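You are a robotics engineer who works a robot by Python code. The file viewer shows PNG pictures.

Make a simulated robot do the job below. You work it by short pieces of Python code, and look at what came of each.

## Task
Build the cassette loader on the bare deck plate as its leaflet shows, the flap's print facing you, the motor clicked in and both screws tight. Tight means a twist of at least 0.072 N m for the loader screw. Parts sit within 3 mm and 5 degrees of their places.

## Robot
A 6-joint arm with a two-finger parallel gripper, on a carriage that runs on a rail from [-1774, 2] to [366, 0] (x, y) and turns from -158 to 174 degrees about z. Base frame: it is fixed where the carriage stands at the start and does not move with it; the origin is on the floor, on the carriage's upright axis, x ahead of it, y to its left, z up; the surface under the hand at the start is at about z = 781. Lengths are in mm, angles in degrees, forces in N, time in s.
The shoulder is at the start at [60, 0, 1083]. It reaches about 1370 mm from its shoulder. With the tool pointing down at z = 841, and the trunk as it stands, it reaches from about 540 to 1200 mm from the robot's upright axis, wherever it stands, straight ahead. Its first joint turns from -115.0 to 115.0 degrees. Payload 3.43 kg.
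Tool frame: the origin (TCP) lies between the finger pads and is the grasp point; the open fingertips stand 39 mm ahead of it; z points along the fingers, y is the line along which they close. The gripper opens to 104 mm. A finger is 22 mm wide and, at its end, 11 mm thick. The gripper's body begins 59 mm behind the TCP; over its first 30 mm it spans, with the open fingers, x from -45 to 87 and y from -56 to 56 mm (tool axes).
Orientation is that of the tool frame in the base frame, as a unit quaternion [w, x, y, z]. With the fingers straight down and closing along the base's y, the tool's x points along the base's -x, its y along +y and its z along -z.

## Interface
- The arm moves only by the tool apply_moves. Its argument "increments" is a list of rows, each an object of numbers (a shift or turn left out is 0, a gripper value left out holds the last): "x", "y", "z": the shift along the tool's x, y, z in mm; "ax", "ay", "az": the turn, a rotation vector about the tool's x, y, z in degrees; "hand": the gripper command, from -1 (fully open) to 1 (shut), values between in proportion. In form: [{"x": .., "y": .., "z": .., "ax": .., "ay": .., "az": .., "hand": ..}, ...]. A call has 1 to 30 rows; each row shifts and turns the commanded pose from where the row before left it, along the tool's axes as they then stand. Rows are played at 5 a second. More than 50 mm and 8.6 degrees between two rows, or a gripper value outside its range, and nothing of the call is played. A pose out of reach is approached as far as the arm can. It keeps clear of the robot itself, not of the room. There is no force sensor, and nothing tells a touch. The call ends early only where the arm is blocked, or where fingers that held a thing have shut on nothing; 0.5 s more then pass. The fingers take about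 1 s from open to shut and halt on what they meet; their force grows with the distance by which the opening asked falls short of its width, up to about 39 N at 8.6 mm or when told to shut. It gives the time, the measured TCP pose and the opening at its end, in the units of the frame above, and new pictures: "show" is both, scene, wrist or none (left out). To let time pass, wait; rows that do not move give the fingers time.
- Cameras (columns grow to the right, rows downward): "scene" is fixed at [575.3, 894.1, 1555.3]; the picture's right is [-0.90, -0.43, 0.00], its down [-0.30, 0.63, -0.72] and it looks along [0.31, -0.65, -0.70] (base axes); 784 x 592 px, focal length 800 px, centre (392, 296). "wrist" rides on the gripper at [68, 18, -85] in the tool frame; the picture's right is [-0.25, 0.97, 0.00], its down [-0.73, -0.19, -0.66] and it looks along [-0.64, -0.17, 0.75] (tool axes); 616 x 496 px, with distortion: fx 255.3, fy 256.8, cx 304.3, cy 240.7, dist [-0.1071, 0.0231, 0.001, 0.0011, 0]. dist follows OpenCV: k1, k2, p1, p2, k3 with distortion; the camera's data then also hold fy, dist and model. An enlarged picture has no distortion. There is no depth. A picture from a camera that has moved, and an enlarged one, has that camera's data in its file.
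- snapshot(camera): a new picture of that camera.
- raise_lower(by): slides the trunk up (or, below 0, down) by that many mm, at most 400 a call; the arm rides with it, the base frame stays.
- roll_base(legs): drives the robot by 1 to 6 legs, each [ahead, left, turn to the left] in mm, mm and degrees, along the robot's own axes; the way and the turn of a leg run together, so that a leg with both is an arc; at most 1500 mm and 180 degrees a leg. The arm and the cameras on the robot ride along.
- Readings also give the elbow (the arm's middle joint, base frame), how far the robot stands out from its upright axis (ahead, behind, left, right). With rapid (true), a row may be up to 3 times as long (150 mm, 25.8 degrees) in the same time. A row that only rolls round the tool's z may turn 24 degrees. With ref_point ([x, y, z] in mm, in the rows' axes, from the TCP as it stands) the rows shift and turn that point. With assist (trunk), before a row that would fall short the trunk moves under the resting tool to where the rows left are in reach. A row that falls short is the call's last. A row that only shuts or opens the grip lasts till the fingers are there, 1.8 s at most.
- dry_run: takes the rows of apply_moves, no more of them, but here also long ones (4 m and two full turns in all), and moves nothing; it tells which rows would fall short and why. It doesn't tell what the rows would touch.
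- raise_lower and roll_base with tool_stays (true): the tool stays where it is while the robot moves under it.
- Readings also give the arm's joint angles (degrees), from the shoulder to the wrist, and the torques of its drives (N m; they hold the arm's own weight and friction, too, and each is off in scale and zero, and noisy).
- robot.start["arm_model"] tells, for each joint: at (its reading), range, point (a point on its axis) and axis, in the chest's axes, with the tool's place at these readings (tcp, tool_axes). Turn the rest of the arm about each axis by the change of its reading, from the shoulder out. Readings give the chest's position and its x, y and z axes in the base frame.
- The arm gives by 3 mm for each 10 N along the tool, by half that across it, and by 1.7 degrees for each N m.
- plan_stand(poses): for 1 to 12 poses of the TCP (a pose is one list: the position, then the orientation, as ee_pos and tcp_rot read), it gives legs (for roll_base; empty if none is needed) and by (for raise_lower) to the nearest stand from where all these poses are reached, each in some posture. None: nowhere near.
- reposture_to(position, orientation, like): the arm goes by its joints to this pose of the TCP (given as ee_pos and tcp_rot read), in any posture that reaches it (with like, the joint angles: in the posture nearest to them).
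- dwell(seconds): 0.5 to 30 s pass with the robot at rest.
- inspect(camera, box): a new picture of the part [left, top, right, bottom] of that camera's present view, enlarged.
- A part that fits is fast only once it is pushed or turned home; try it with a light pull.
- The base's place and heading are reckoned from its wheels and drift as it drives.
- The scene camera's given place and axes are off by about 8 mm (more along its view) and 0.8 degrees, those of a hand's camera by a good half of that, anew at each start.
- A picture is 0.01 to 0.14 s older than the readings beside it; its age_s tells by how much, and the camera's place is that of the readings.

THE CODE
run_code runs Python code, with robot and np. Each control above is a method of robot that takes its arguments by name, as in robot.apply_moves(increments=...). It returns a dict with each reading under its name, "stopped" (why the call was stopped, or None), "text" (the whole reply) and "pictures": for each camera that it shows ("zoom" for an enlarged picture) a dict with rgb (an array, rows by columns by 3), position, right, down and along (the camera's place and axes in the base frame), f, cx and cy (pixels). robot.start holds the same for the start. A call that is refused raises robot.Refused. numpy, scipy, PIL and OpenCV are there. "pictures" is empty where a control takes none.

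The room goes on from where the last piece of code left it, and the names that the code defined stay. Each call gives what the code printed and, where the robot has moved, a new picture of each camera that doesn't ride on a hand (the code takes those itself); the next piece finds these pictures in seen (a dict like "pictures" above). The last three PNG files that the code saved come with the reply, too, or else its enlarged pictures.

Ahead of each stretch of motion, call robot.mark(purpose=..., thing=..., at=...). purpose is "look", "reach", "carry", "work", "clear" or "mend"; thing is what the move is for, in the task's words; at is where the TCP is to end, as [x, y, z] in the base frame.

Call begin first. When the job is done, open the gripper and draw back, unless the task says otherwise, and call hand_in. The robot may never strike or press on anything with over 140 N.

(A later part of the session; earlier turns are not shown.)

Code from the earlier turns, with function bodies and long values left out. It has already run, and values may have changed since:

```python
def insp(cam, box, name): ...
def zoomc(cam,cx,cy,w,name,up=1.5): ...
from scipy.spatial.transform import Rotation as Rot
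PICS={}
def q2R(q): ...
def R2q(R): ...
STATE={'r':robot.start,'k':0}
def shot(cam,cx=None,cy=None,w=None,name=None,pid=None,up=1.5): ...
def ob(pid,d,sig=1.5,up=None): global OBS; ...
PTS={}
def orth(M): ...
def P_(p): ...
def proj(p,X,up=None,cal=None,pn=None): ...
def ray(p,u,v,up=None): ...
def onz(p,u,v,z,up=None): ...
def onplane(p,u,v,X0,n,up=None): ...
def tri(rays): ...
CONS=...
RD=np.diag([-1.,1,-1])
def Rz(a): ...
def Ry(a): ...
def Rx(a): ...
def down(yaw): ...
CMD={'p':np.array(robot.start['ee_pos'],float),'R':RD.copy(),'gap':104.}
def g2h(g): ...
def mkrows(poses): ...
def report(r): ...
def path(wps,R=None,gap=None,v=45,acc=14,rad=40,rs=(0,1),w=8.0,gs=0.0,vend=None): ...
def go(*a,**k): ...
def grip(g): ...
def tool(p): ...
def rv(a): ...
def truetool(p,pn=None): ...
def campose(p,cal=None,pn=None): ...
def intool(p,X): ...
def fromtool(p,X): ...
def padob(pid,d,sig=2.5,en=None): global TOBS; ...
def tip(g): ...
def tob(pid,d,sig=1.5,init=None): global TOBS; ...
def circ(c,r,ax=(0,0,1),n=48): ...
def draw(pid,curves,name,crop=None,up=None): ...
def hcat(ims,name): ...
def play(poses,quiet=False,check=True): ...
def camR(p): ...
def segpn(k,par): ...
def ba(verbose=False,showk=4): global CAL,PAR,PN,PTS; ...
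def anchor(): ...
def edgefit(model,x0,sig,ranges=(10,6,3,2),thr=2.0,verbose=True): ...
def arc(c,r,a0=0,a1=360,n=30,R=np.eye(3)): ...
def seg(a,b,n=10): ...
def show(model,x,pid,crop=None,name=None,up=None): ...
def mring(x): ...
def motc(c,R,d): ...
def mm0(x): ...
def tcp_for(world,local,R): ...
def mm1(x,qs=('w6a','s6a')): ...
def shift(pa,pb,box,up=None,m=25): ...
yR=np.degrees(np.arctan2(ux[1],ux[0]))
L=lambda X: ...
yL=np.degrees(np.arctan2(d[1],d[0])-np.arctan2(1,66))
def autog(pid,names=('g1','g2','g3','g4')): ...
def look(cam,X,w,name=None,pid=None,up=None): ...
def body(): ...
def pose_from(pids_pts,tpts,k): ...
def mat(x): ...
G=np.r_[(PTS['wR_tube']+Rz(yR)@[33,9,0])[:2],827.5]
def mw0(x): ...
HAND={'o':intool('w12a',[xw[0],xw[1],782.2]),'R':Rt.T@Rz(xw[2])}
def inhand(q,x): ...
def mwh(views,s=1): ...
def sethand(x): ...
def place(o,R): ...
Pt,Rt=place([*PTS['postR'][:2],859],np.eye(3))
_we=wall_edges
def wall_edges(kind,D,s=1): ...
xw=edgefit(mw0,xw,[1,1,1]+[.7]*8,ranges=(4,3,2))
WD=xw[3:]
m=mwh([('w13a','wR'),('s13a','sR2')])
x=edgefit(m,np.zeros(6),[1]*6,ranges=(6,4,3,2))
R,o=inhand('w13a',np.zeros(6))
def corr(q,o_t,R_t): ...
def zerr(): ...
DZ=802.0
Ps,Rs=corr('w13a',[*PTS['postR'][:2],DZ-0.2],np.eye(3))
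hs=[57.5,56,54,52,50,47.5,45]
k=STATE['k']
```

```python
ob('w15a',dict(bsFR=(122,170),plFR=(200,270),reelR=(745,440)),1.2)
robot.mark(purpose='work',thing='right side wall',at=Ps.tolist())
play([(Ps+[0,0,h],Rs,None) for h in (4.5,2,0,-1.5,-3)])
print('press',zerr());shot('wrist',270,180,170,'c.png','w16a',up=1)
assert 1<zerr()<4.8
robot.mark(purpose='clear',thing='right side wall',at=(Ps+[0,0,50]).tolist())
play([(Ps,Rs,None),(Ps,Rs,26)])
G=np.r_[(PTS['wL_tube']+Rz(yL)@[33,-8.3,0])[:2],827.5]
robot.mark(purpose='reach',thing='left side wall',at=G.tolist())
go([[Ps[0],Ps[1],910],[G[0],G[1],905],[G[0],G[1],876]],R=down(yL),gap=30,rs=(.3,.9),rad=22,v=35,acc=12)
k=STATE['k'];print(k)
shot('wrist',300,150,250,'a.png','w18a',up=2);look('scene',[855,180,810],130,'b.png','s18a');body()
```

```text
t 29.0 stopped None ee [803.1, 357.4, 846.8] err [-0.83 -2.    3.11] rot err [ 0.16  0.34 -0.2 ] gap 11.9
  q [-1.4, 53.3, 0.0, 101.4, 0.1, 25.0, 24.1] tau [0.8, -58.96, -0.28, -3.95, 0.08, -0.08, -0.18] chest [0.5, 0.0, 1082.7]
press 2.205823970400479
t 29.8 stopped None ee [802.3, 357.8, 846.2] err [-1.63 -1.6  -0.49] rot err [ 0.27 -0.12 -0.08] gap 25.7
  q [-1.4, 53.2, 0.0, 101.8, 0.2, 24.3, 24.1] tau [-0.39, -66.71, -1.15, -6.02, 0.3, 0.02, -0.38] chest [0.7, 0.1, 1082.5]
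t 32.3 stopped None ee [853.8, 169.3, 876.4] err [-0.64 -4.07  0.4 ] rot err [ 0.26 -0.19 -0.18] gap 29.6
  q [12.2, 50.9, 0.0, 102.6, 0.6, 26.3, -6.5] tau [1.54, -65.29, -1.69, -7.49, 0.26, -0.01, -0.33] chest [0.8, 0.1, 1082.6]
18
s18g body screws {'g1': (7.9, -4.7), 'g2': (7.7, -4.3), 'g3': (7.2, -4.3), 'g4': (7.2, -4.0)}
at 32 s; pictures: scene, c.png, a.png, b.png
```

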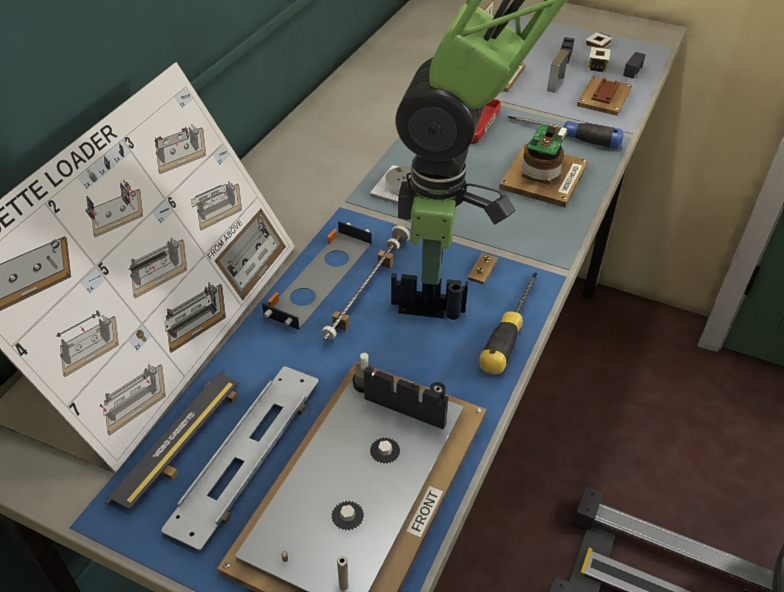

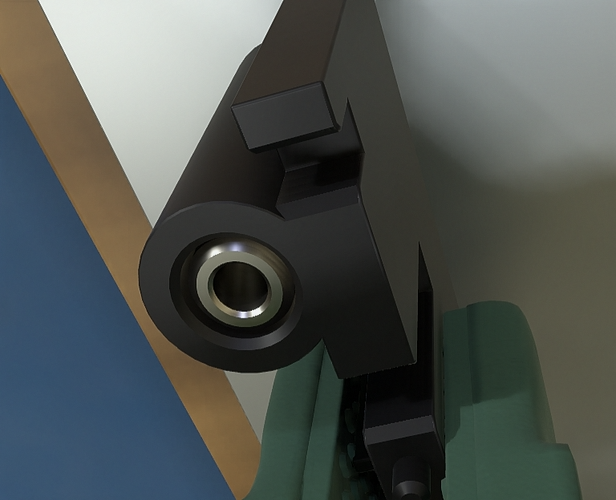

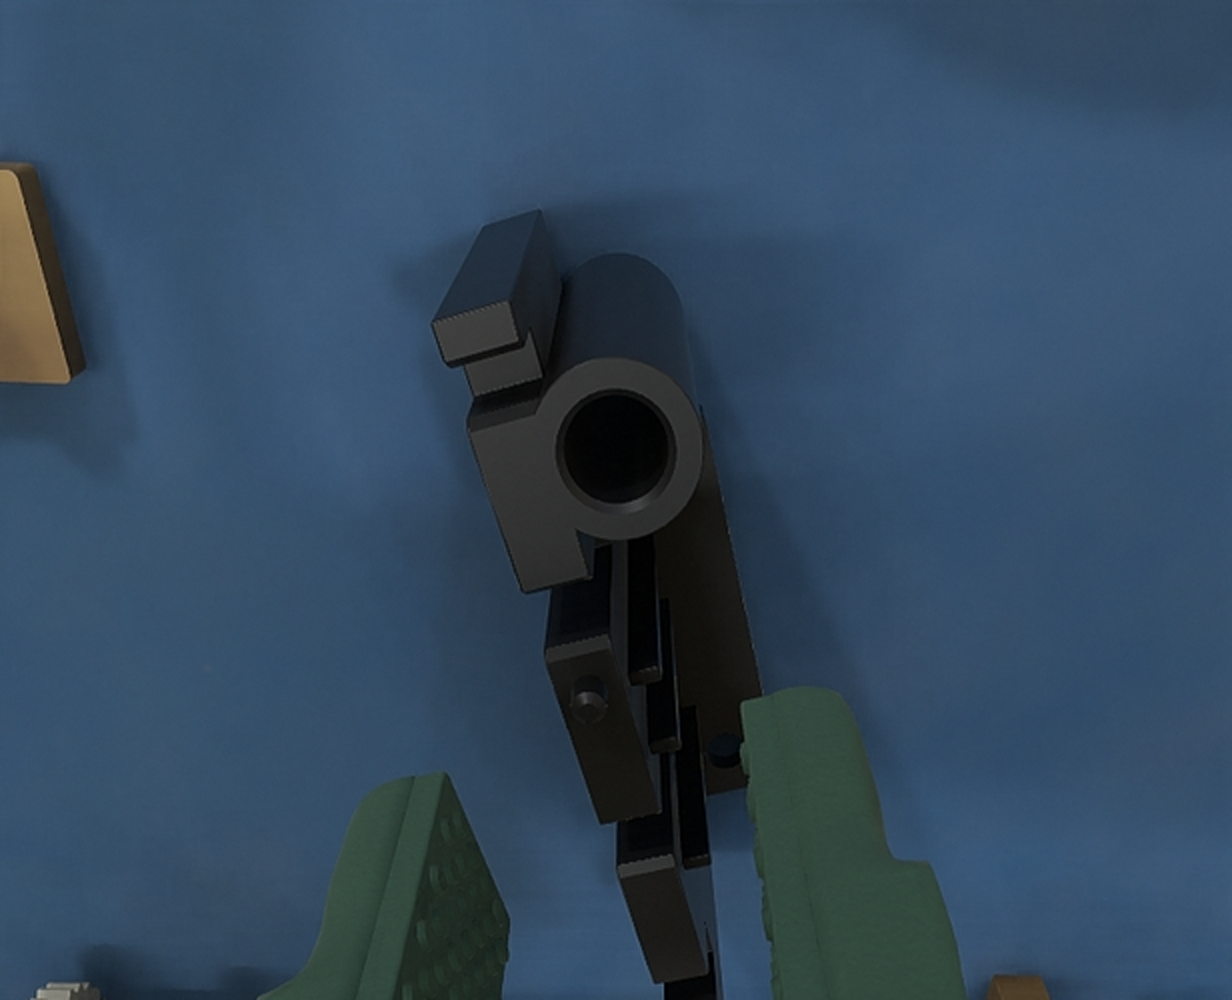

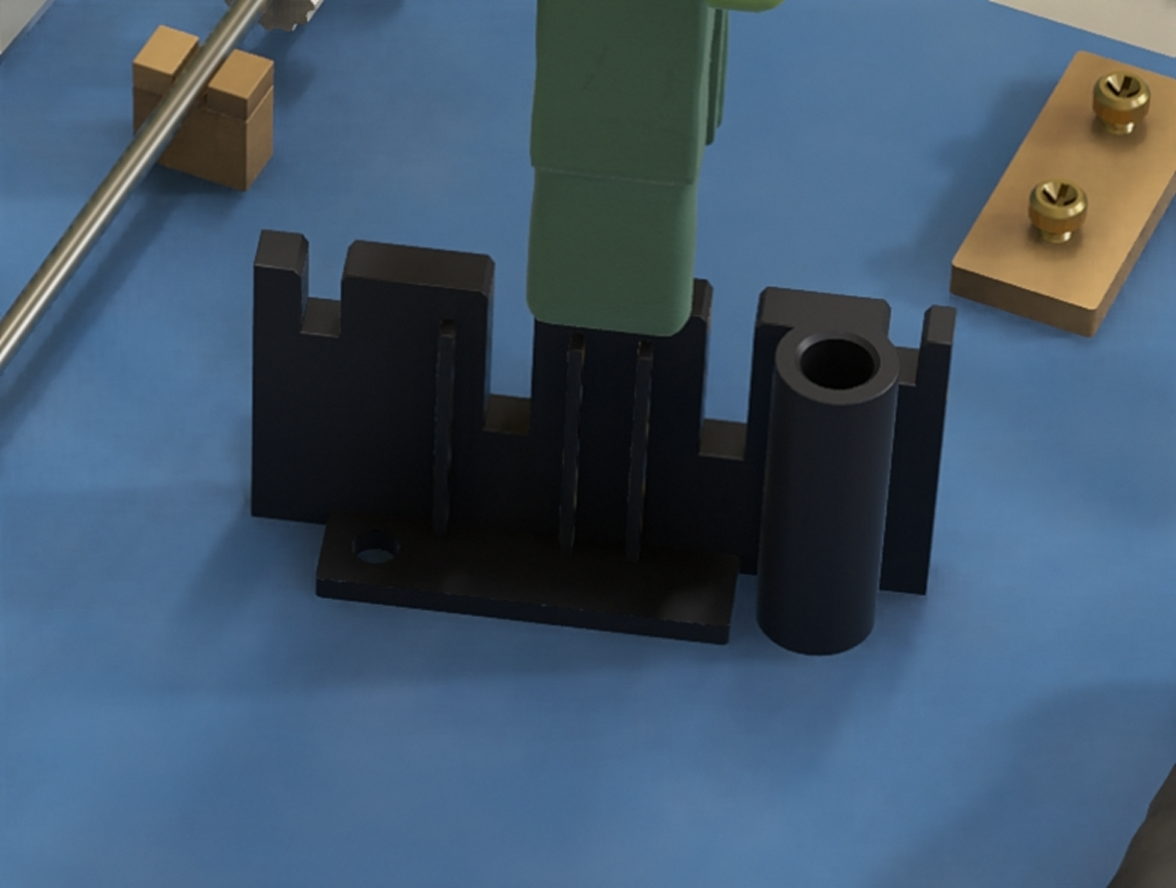

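```python
ob('w18a',dict(wL_tube=(616,453),wL_pin=(588,704),wL_hole=(725,750),wL_bfo=(541,209),wL_tfi=(431,323),blk4=(72,384)),1.5)
ob('s18a',dict(wL_tube=(837,360),wL_hole=(376,546),wL_bfo=(926,594),wL_tfi=(956,308),blk4=(951,266),sc1=(1122,85),sc2=(1058,193)),1.3)
ba(['post','pin','wL']);anchor()
_we2=wall_edges
def wall_edges(kind,D,s=1):
    x0,x1,yo,yi,zb,zt,ztube,rt=D; S=np.array([1,s,1])
    if kind=='wL': E=[seg([x0,yi,zb+1],[x0,yi,zt-2],14),seg([x0,yo+.7,zb],[x0,yi-.7,zb],6),arc([0,0,zb],rt,170,255,14),arc([0,0,ztube],rt,150,290,20),seg([x0,yo+.7,zt],[x0,yi-.7,zt],6),seg([-5,yi,zt],[11,yi,zt],10),seg([x0,yo,zb+2],[x0,yo,zt-2])]
    elif kind=='sL': E=[seg([13,-8.5,zb],[73,-8.5,zb],20),seg([x1,yo,zb+2],[x1,yo,zt-2],12),seg([x0,yi,zb+2],[x0,yi,zt-2],12),arc([0,0,zb],rt,175,300,16),seg([-5,yi,zt],[11,yi,zt],8)]
    else: return _we2(kind,D,s)
    return [e*S for e in E]
def mw1(x):
    R=Rz(x[2]);o=np.array([x[0],x[1],x[3]]);return [(q,e@R.T+o) for q,kd in(('w18a','wL'),('s18a','sL')) for e in wall_edges(kd,WD,-1)]
xl=edgefit(mw1,[*PTS['wL_tube'][:2],yL,782.2],[1,1,1,.5],ranges=(4,3,2))
G=np.array([xl[0],xl[1],827.5])+Rz(xl[2])@[33,-8.3,0]
go([G+[0,0,25],G],R=down(xl[2]),v=20,acc=8,rad=15,rs=(0,.5))
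r=grip(0);assert 10<r['finger_gap']<14
HAND={'o':CMD['R'].T@(np.array([xl[0],xl[1],xl[3]])-CMD['p']),'R':CMD['R'].T@Rz(xl[2])}
Pt,Rt=place([*PTS['postL'][:2],859],np.eye(3))
robot.mark(purpose='carry',thing='left side wall',at=(Pt-[0,0,859-DZ]).tolist())
go([[G[0],G[1],935],[Pt[0],Pt[1],935],Pt],R=Rt,rs=(.2,.8),rad=[45,25])
k=STATE['k'];print(k)
shot('wrist',300,150,330,'a.png','w21a',up=2);look('scene',[800,575,862],170,'b.png','s21a');body()
```

```text
cost 89.7 dof 311
scene [-0.58 -5.96  6.59 -0.35  0.45 -0.22] [1.47 1.55 1.98 0.07 0.08 0.09]
wrist [ 2.19 -3.34  5.42  0.57  0.29  0.12] [0.17 0.66 0.8  0.08 0.08 0.05]
{'pw': 10.71, 'zt': 38.08, 'zb': -31.07, 'dy': 0.66, 'e50': -9.71, 'e38': -12.0, 'Sx': -0.17, 'Sy': -0.2, 'Sz': 0.18, 'Sa': 0.03, 'Sb': -0.02, 'Sc': -0.06, 'e24': -14.56}
 pn 12 [ 0.47  0.46  0.06 -0.12 -0.12  0.06]
 pn 13 [ 0.42 -0.03  0.43 -0.06  0.23  0.04]
 pn 15 [ 0.06 -0.27  0.23  0.09 -0.14 -0.07]
 pn 18 [-0.41 -0.39  0.16  0.12 -0.02 -0.01]
  outlier w1 (1, 1, 'zb') [[-0.8   2.99]]
  outlier w4a (1, 1, 'zt') [[ 2.49 -2.18]]
wL_tube [820.46 171.97 834.37] [0.44 0.45 1.09]
wL_pin [847.1  169.31 838.45] [0.44 0.44 1.08]
wL_hole [883.3  191.38 786.46] [0.51 0.5  1.14]
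wL_foot [888.72 201.05 786.43] [0.59 0.61 1.24]
postR [770.52 351.27 853.87] [0.57 0.63 1.19]
postL [770.39 578.95 853.88] [0.86 0.91 1.19]
pinL [836.42 579.87 814.59] [0.9  0.93 1.27]
wL_trin [906.84 182.71 833.98] [0.49 0.48 1.09]
pinR [836.21 350.38 814.55] [0.59 0.59 1.13]
wL_bfo [806.76 161.76 783.12] [0.48 0.5  1.16]
wL_tfi [809.11 154.17 834.38] [0.44 0.47 1.13]
edgefit [820.48 171.88  16.64 781.73] sd [0.04 0.04 0.09 0.09] med px 0.31 n 152
t 33.7 stopped None ee [855.0, 171.5, 828.3] err [ 0.53 -1.88  0.8 ] rot err [ 0.26 -0.19 -0.31] gap 29.6
  q [12.2, 54.4, 0.0, 102.3, 0.6, 23.1, -6.5] tau [0.66, -67.82, 0.62, -6.3, 0.17, 0.02, -0.24] chest [0.9, 0.2, 1082.6]
t 34.4 stopped None ee [854.9, 171.5, 828.1] err [ 0.43 -1.88  0.6 ] rot err [ 0.26 -0.19 -0.31] gap 12.3
  q [12.2, 54.4, 0.0, 102.3, 0.6, 23.1, -6.5] tau [0.26, -66.96, -1.47, -5.85, 0.16, 0.25, -0.3] chest [0.8, 0.2, 1082.5]
t 37.8 stopped None ee [803.3, 569.1, 905.1] err [-0.09 -1.55  0.33] rot err [ 0.11  0.23 -0.11] gap 12.3
  q [-13.4, 55.0, 0.0, 84.4, 0.4, 40.8, 35.9] tau [-0.18, -72.67, -1.03, -11.13, -0.04, 0.1, -0.42] chest [0.9, 0.3, 1082.5]
21
s21g body screws {'g1': (-7.4, -12.7), 'g2': (-7.9, -13.4), 'g3': (-6.3, -11.2)}
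at 38 s; pictures: scene, a.png, b.png
```

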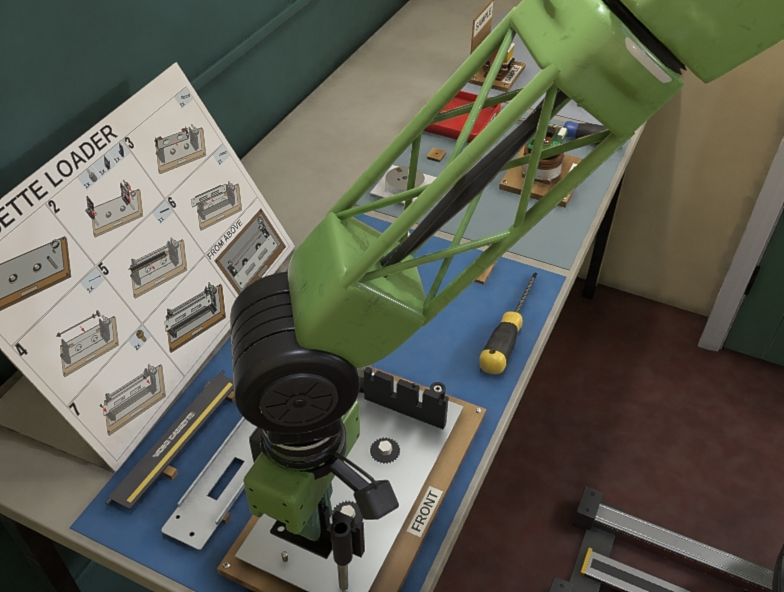

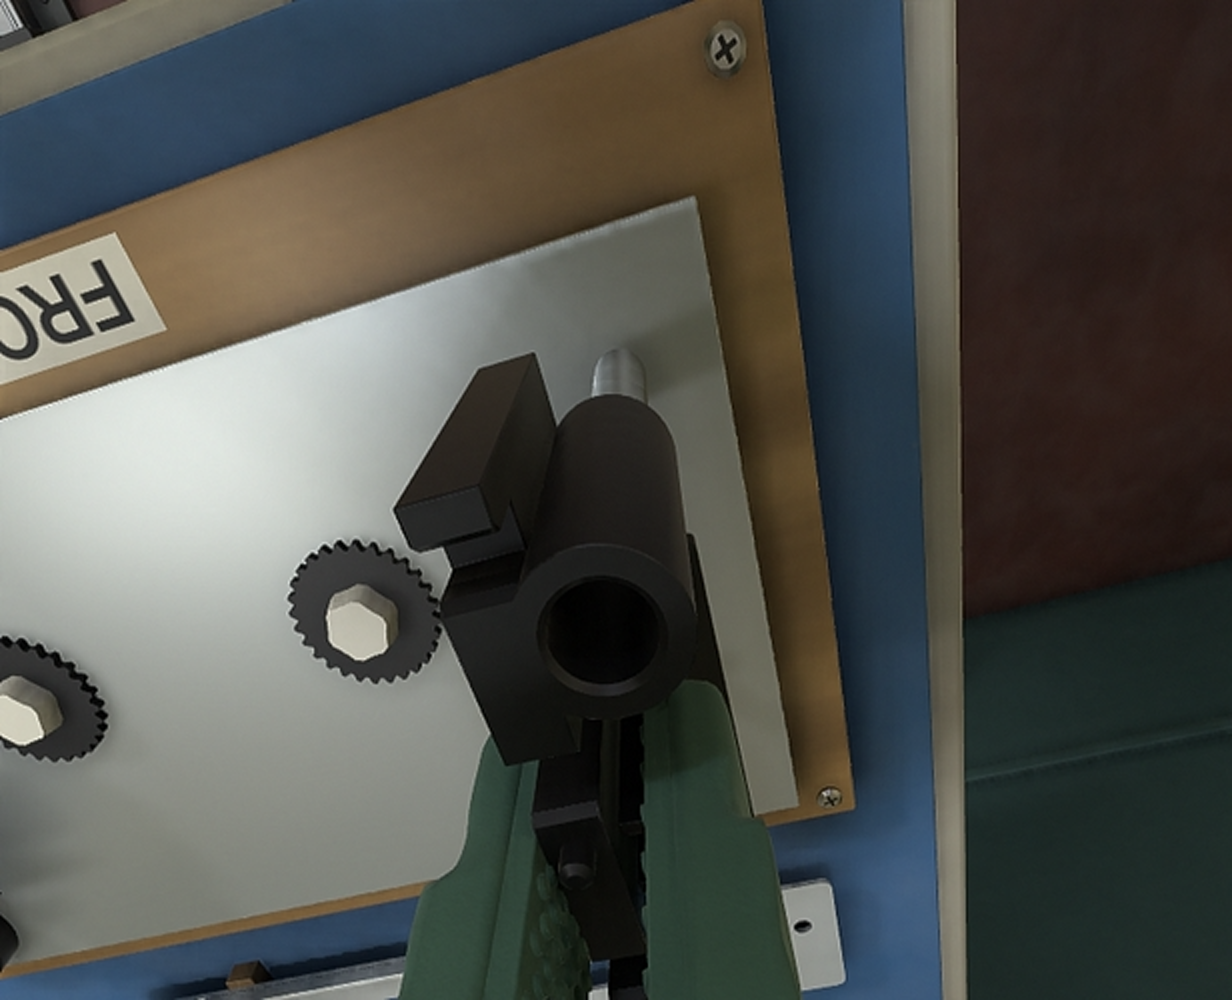

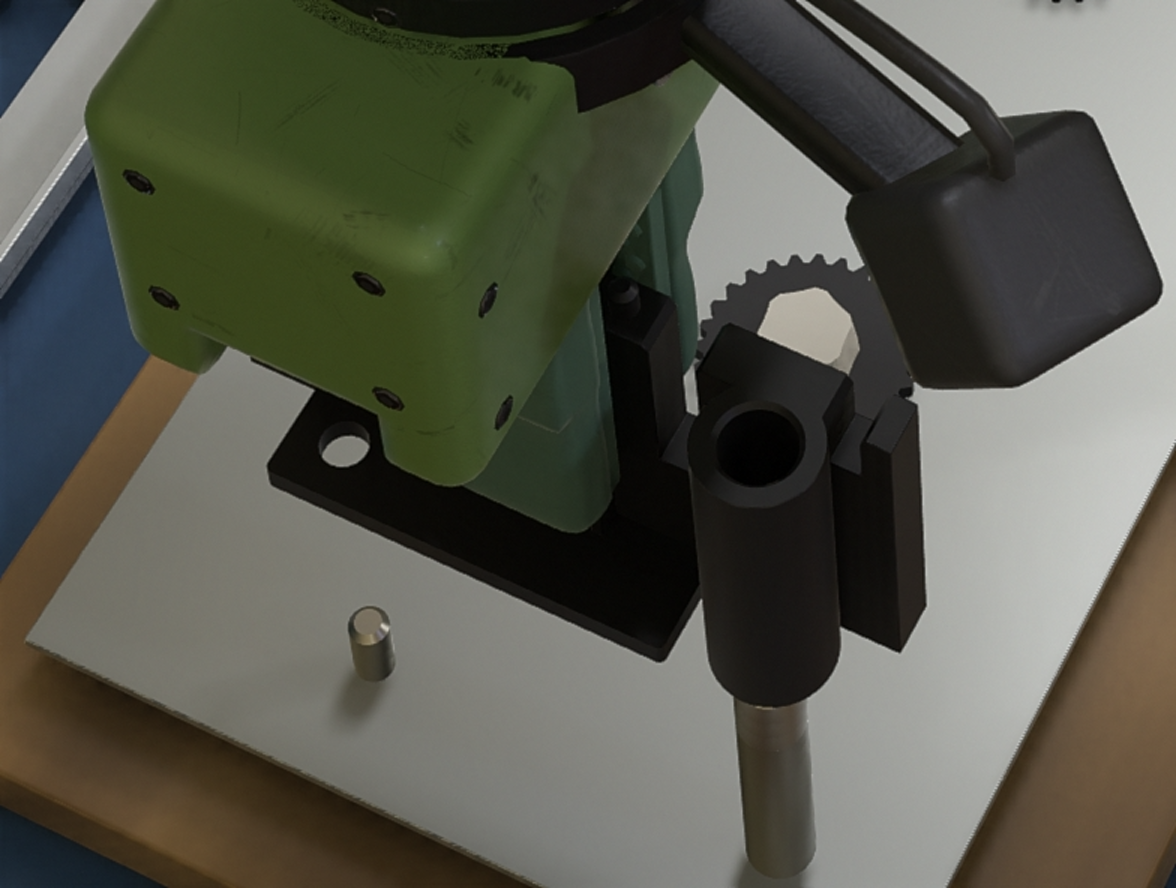

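```python
ob('w21a',dict(bsFL=(726,48),plFL=(695,197),reelL=(357,630),bsRL=(830,798),plRL=(799,806),tpLF=(802,926)),1.3)
ob('w0c',dict(bsFL=(897,72),plFL=(857,140)),1.5)
ob('s21a',dict(pinL=(369,621),plRL=(25,639)),1.2);ob('s0e',dict(plRL=(77,609)),1.2)
tob('s21a',dict(g1=(139,182),g2=(369,283),g3=(164,297),g4=(388,398)),1)
CONS.append(lambda D,p:np.array([D['plFL'][2]-D['plFR'][2],D['plRL'][2]-D['plRR'][2],D['plFL'][2]-D['plRL'][2],D['bsFL'][2]-D['bsFR'][2],D['pinL'][2]-D['pinR'][2],*(D['plFL']+D['plRR']-D['plFR']-D['plRL'])[:2],*(D['bsFL']+D['bsRR']-D['bsFR']-D['bsRL'])[:2]])/.1)
ba(['post','pin','pl']);anchor()
_we3=wall_edges
def wall_edges(kind,D,s=1):
    x0,x1,yo,yi,zb,zt,ztube,rt=D; S=np.array([1,s,1])
    if kind=='sL2': return [e*S for e in [seg([13,-8.5,zb],[73,-8.5,zb],14),seg([x0,yi,zb+2],[x0,yi,zt-2],12),arc([0,0,zb],rt,160,230,12),arc([0,0,zb],rt,280,320,8),seg([x0,yo+.7,zb],[x0,yi-.7,zb],6),seg([x0+1,yo,zb],[-9,yo,zb],6),seg([74,-7,zb+3],[74,4,zb+3],6)]]
    return _we3(kind,D,s)
m=mwh([('w21a','wL'),('s21a','sL2')],-1);x=edgefit(m,np.zeros(6),[1]*6,ranges=(8,5,3,2));sethand(x)
R,o=inhand('w21a',np.zeros(6));print('tube-post',o-PTS['postL'],'hole-pin',o+R@[66,1,0]-PTS['pinL'],'tilt',np.degrees(Rot.from_matrix(R).as_rotvec()))
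pc=[(circ([*PTS['postL'][:2],z],5),(0,255,0)) for z in(802.1,852.5)]
hcat([draw(q,[c for qq,c in m(np.zeros(6)) if qq==q]+pc+[circ(o+R@[66,1,3.6],3.4)],None,cr) for q,cr in(('w21a',(370,320,770,800)),('s21a',(240,350,960,888)))],'a.png')
```

```text
cost 98.5 dof 347
scene [-0.58 -5.36  6.72 -0.32  0.45 -0.21] [1.43 1.34 1.68 0.06 0.07 0.08]
wrist [ 2.23 -3.36  5.41  0.56  0.27  0.11] [0.16 0.66 0.79 0.07 0.07 0.05]
{'pw': 10.71, 'zt': 38.08, 'zb': -31.08, 'dy': 0.67, 'e50': -9.71, 'e38': -12.0, 'Sx': 0.08, 'Sy': -0.07, 'Sz': 0.05, 'Sa': 0.05, 'Sb': 0.02, 'Sc': 0.01, 'e24': -14.55}
 pn 13 [ 0.38  0.05  0.22 -0.08  0.16  0.03]
 pn 15 [ 0.08 -0.24  0.01  0.08 -0.2  -0.06]
 pn 18 [-0.42 -0.4   0.17  0.1  -0.05 -0.01]
 pn 21 [ 0.05 -0.12  0.88 -0.01  0.28 -0.  ]
  outlier w1 (1, 1, 'zb') [[-0.89  3.07]]
  outlier w4a (1, 1, 'zt') [[ 2.56 -2.17]]
postR [770.62 351.2  853.67] [0.56 0.58 1.15]
plFR [746.59 323.6  802.24] [0.54 0.55 1.13]
postL [770.47 578.93 853.68] [0.85 0.79 1.14]
pinL [836.44 579.81 814.47] [0.87 0.78 1.12]
pinR [836.28 350.36 814.48] [0.58 0.55 1.11]
plRR [883.96 323.62 802.23] [0.58 0.54 1.12]
plFL [746.9  598.76 802.26] [0.89 0.81 1.13]
plRL [884.25 598.77 802.24] [0.92 0.81 1.13]
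edgefit [-0.58 -0.13  0.1   0.45  0.24  0.24] sd [0.05 0.08 0.19 0.07 0.05 0.07] med px 0.25 n 150
tube-post [-0.84 -0.27  6.82] hole-pin [-0.81  0.14 45.4 ] tilt [0.49 0.55 0.25]
at 38 s; pictures: a.png
```

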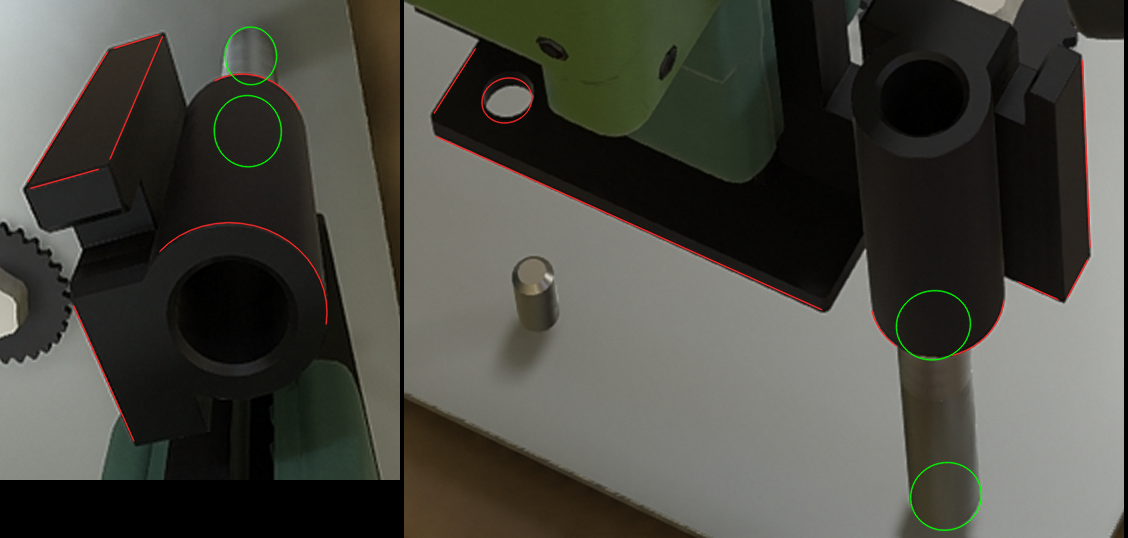

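```python
DZ=802.2
def blend(q,o_t,R_t,a=.5):
    P1,R1=corr(q,o_t,R_t);P0,R0=place(o_t,R_t)
    return P0+a*(P1-P0),Rot.from_rotvec(a*Rot.from_matrix(R1@R0.T).as_rotvec()).as_matrix()@R0
Ps,Rs=blend('w21a',[*PTS['postL'][:2],DZ-0.2],np.eye(3),.3)
play([(Ps+[0,0,h],Rs,None) for h in [56.5,55.5,54,52,50,47.5,45]])
assert zerr()<2.5
play([(Ps+[0,0,h],Rs,None) for h in (41,35,28,21,16,13,11,9,7)])
assert zerr()<2.2
robot.mark(purpose='work',thing='left side wall',at=Ps.tolist())
play([(Ps+[0,0,h],Rs,None) for h in (4.5,2,0,-1.5,-3)])
print('press',zerr(),STATE['k'])
shot('wrist',300,180,170,None,'w24a',up=1);look('scene',[800,575,830],170,None,'s24a',up=1)
hcat([PICS['w24a']['rgb'],PICS['s24a']['rgb']],'a.png')
shot('scene',318,277,150,'b.png','s24b');shot('scene',287,308,60,'c.png','s24c',up=1);
```

```text
t 39.6 stopped None ee [804.1, 570.2, 892.5] err [ 0.29 -0.81 -0.11] rot err [ 0.1  -0.13 -0.1 ] gap 12.3
  q [-13.6, 55.8, 0.0, 84.6, -0.9, 39.4, 37.2] tau [-1.05, -70.88, -2.02, -9.72, -0.04, 1.07, -0.32] chest [0.9, 0.2, 1082.5]
t 41.6 stopped None ee [805.2, 569.8, 855.2] err [ 1.39 -1.21  0.59] rot err [0.22 0.1  0.01] gap 12.3
  q [-13.5, 58.2, 0.0, 84.4, -0.6, 37.4, 36.8] tau [2.33, -70.73, -1.03, -11.68, -0.24, 0.32, -0.12] chest [0.9, 0.2, 1082.5]
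t 42.8 stopped None ee [804.9, 569.1, 847.7] err [ 1.09 -1.91  3.09] rot err [0.22 0.1  0.01] gap 12.3
  q [-13.5, 58.7, 0.0, 84.3, -0.6, 37.0, 36.9] tau [0.35, -68.84, -1.99, -8.97, 0.04, -0.14, -0.63] chest [0.6, 0.0, 1082.7]
press 2.1902682194822547 24
at 43 s; pictures: scene, a.png, b.png, c.png
```

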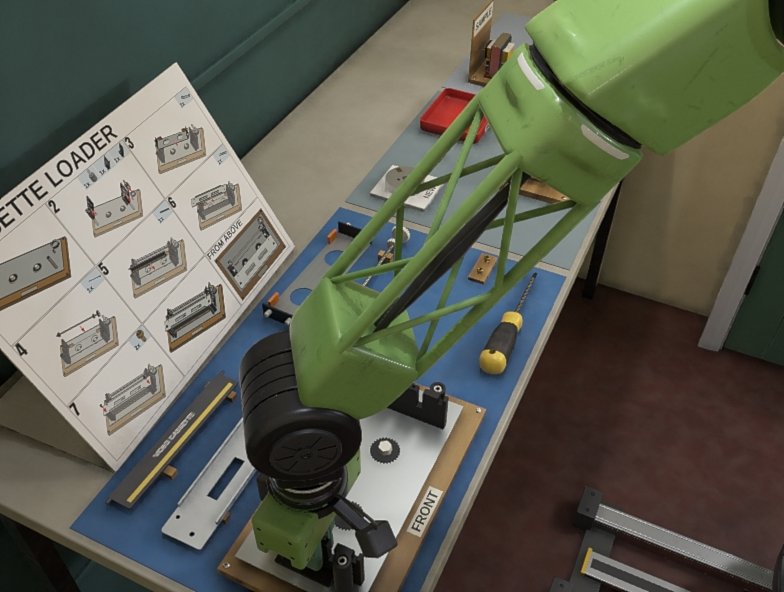

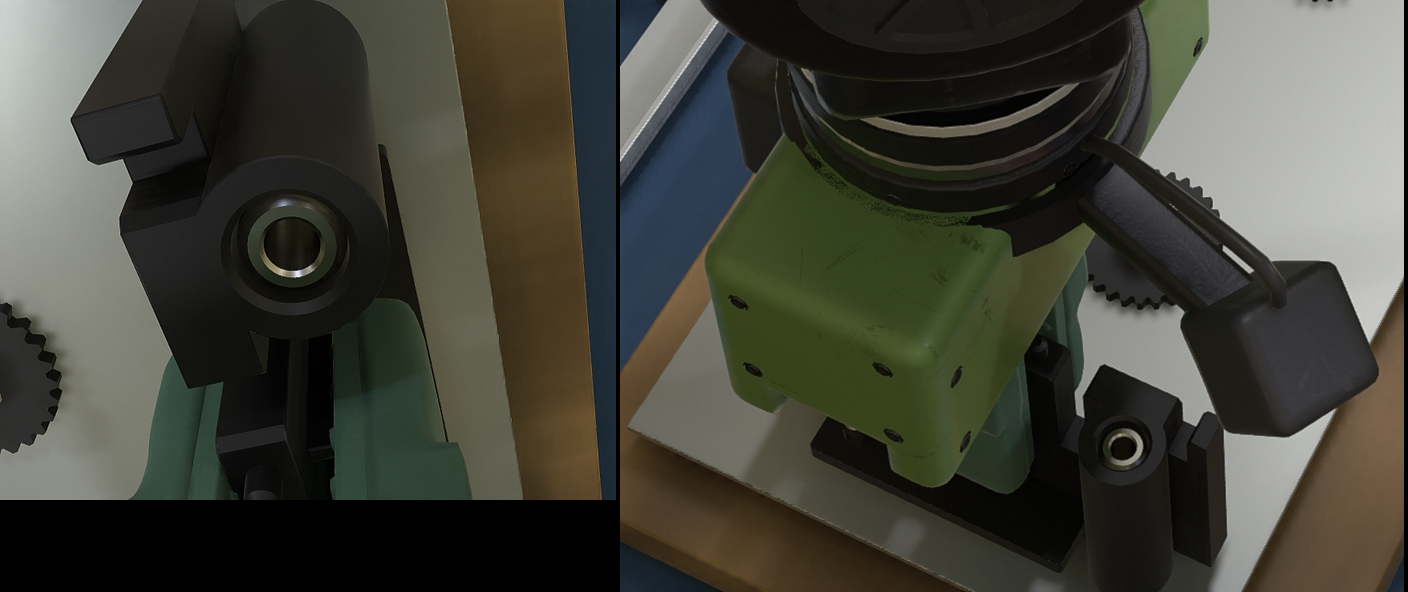

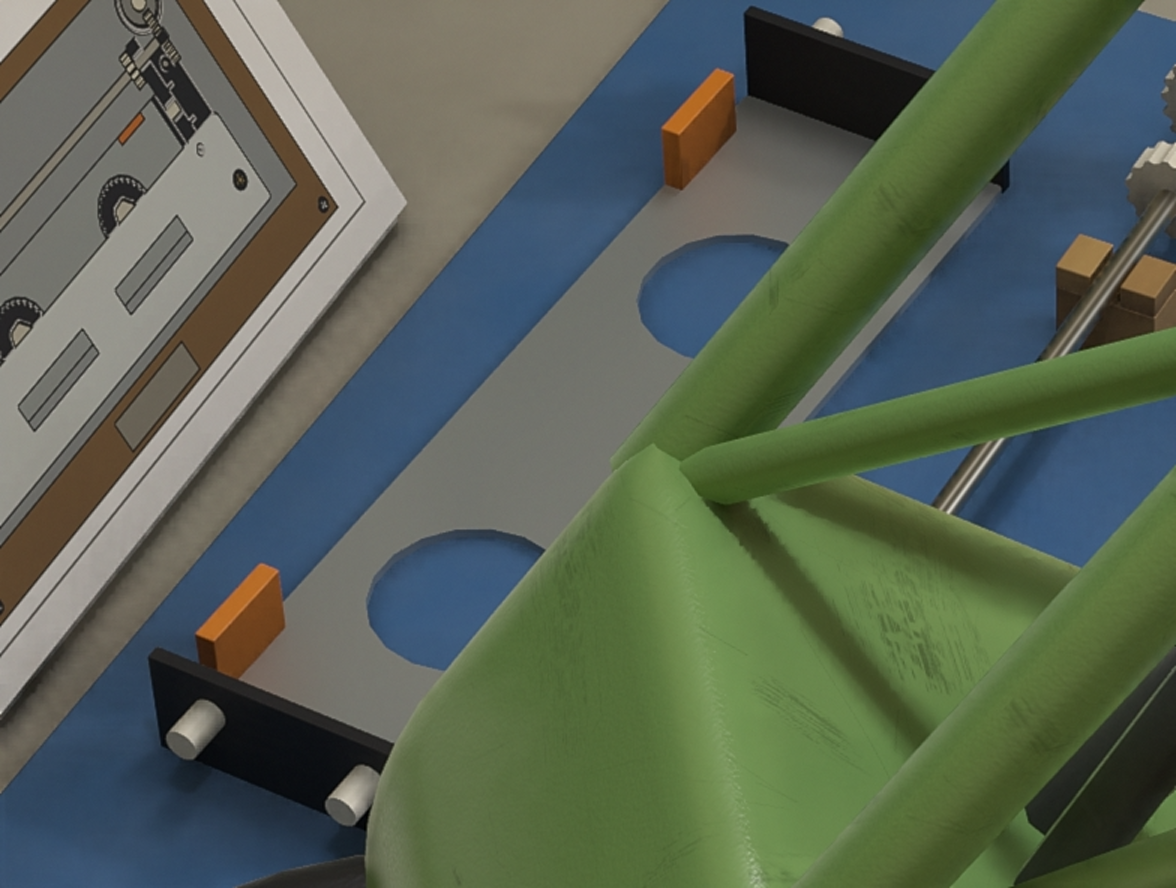

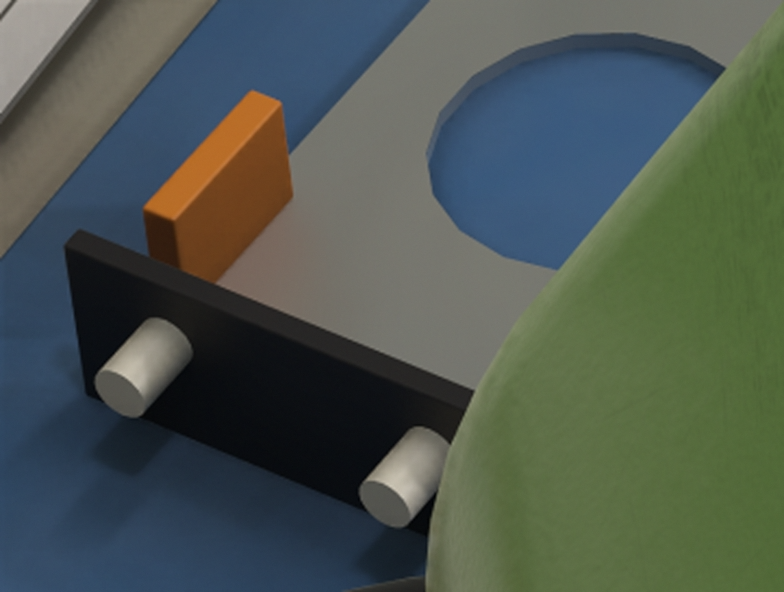

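```python
print('leaflet corner',tri([ray('s0c',326,227),ray('w0e',563,711)]),tri([ray('s0c',326,227),ray('w1',890,581)]),'other',onz('s0f',135,522,784))
print('leaflet motor dot',tri([ray('s0c',103,56),ray('w0e',702,931)]))
def tray_edges(kind,D):
    hw,hl,tw,h,tp,px,pz,pl,hr,hx=D;RY=Rx(90)
    E={'front':seg([-hw,-90,tp],[-hw,90,tp],30),'frontb':seg([-hw,-90,0],[-hw,90,0],30),'rear':seg([hw,-60,tp],[hw,45,tp],20),
       'Lb':seg([-hw+1,hl,0],[hw-10,hl,0],14),'Lti':seg([-hw+1,hl-tw,h],[hw-1,hl-tw,h],14),'Lrv':seg([hw,hl,1],[hw,hl,h-1],8),'Lfv':seg([-hw,hl-tw,4],[-hw,hl-tw,h-1],8),
       'Rto':seg([-hw+1,-hl,h],[hw-1,-hl,h],14),'Rbi':seg([-hw+1,-hl+tw,tp],[hw-1,-hl+tw,tp],14),'Rrv':seg([hw,-hl+tw,3],[hw,-hl+tw,h-1],8),'Rfv':seg([-hw,-hl,1],[-hw,-hl,h-1],8),
       'Lto':seg([-hw+1,hl,h],[hw-1,hl,h],14),'Lbi':seg([-hw+1,hl-tw,tp],[hw-1,hl-tw,tp],14),
       'p1':arc([px+16,hl+pl,pz],3.1,150,330,10,RY),'p2':arc([px-16,hl+pl,pz],3.1,150,330,10,RY),
       'hLn':arc([hx,45,tp],hr,60,170,14),'hRn':arc([hx,-45,tp],hr,60,170,14),'hLw':arc([hx,45,tp],hr,130,230,14),'hRw':arc([hx,-45,tp],hr,130,230,14),
       'hLb':arc([hx,45,0],hr,-100,-20,12),'hRb':arc([hx,-45,0],hr,-100,-20,12),'hLs':arc([hx,45,tp],hr,200,340,14),'hRs':arc([hx,-45,tp],hr,180,360,18),
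       'frontR':seg([-hw,-72,tp],[-hw,-16,tp],16),'rearR':seg([hw,-64,tp],[hw,-16,tp],16),'Lfi':seg([-hw,hl-tw,4],[-hw,hl-tw,h-1],8),'Lri':seg([hw,hl-tw,16],[hw,hl-tw,h-1],4),
       'frontL':seg([-hw,20,tp],[-hw,85,tp],14)}
    return [E[k] for k in kind.split()]
SV='rear Lb Lti Lrv Lfv Rto Rbi Rrv Rfv p1 p2 hLn hRn hLb hRb'
def mt0(x):
    R=Rz(x[3]);return [(q,e@R.T+x[:3]) for q,kd in(('s0c',SV),('s24c','Lb Lti Lrv p1 p2 hLb'),('w0e','rear Rto Rbi Lto Lbi hLw hRw')) for e in tray_edges(kd,x[4:])]
c=(PTS['tr2']+PTS['tr3'])/2;print(c,PTS['trP1'],PTS['trP2'],PTS['tr2'],PTS['tr3'],PTS['tr4'])
xt=edgefit(mt0,[c[0],c[1],782,-3,28,98.5,2.5,22,2.4,3,15,9,16,0],[2,2,1,1]+[1.5]*10,ranges=(8,5,3,2))
hcat([show(mt0,xt,'s0c',(80,30,860,800)),show(mt0,xt,'s24c',(50,0,650,560))],'a.png')
```

```text
leaflet corner (array([1080.72,  146.04,  785.75]), [0.6213665686361632, 0.621366568636343]) (array([1081.9 ,  144.28,  783.58]), [0.3664337555262019, 0.36643375552601853]) other [1067.9   565.01  784.  ]
leaflet motor dot (array([1113.1 ,  175.59,  844.38]), [0.17750886773278257, 0.17750886773264762])
[1016.12  187.5   804.32] [1036.47  292.74  797.61] [1004.81  294.2   797.6 ] [993.05 286.16 804.61] [1039.19   88.85  804.03] [984.04  90.51 803.53]
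edgefit [1016.53  185.89  782.28   -2.87   27.79   98.74    2.81   21.66    2.15    3.56   15.33    9.18   17.79   -0.08] sd [0.05 0.06 0.09 0.03 0.05 0.05 0.09 0.12 0.1  0.73 1.14 0.85 0.05 0.08] med px 0.21 n 349
at 43 s; pictures: a.png
```

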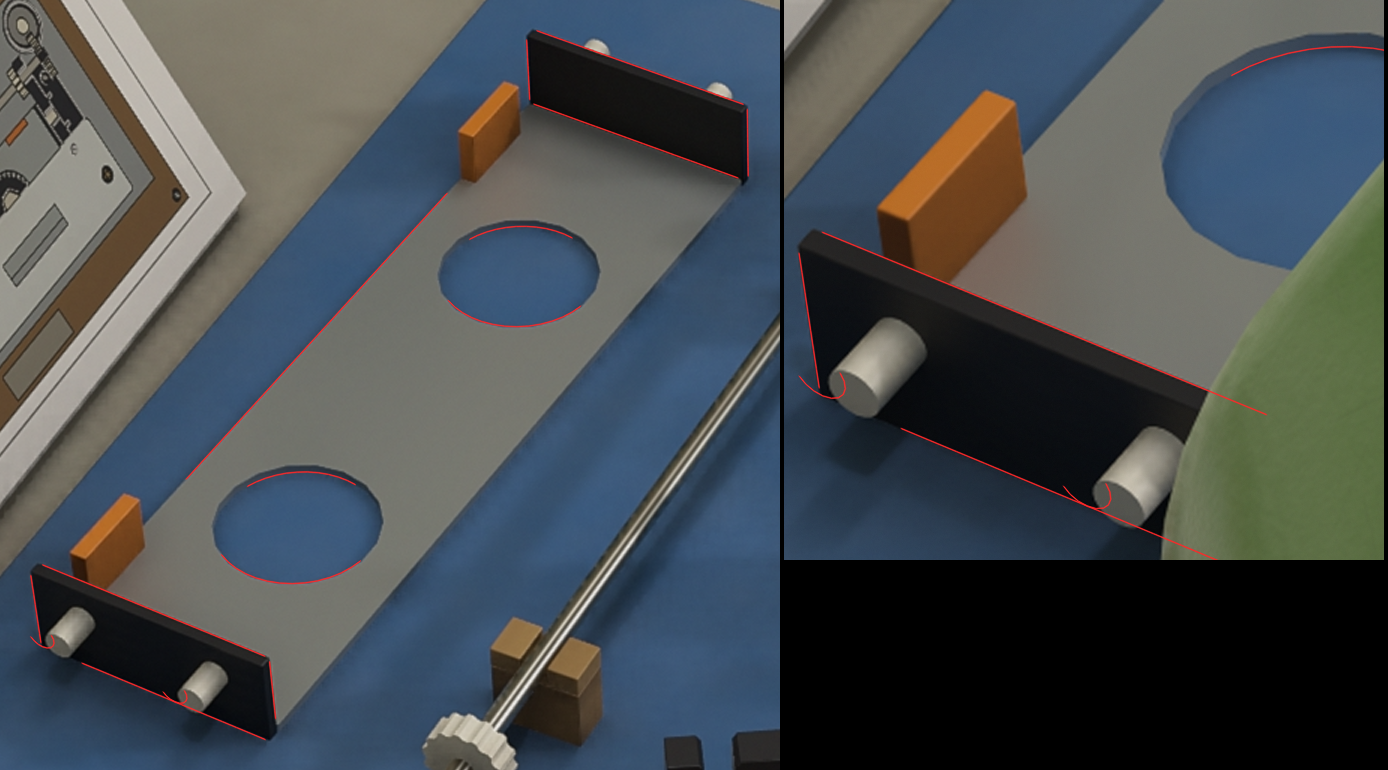

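```python
x0=xt.copy();x0[9:12]=[0,13.8,7.5]
xt=edgefit(mt0,x0,[2,2,1,1]+[1.5]*5+[.3,1.5,1.5,1,1],ranges=(8,5,3,2));TD=xt[4:]
robot.mark(purpose='clear',thing='left side wall',at=(Ps+[0,0,50]).tolist())
play([(Ps,Rs,None),(Ps,Rs,26)])
G=np.array([xt[0],xt[1],812.0])
robot.mark(purpose='reach',thing='cassette tray',at=G.tolist())
go([[Ps[0],Ps[1],925],[950,300,915],[G[0],G[1],880],[G[0],G[1],832]],R=down(90+xt[3]),gap=63,gs=.1,rs=(.1,.9),rad=[35,60,30])
k=STATE['k'];print(k)
shot('wrist',300,180,330,'a.png','w26a',up=2);look('scene',[1016,190,800],130,'b.png','s26a');
```

```text
edgefit [1016.54  185.89  782.28   -2.87   27.79   98.74    2.82   21.65    2.14    0.07   13.71    8.55   17.79   -0.08] sd [0.05 0.06 0.09 0.03 0.05 0.05 0.09 0.12 0.1  0.29 0.49 0.37 0.05 0.08] med px 0.2 n 359
t 43.5 stopped None ee [804.9, 569.1, 847.6] err [ 1.09 -1.91 -0.01] rot err [0.22 0.1  0.01] gap 26.1
  q [-13.5, 58.7, 0.0, 84.4, -0.6, 36.9, 36.8] tau [-0.41, -71.77, -1.18, -9.39, 0.05, 0.28, -0.27] chest [0.8, 0.2, 1082.5]
t 47.4 stopped None ee [1017.1, 184.3, 832.7] err [ 0.56 -1.59  0.7 ] rot err [-0.16  0.    0.12] gap 63.0
  q [13.1, 62.6, 0.0, 75.5, -0.2, 41.8, -77.5] tau [-1.11, -74.08, -0.98, -10.36, 0.13, 0.22, -0.2] chest [0.7, 0.1, 1082.5]
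26
at 47 s; pictures: scene, a.png, b.png
```

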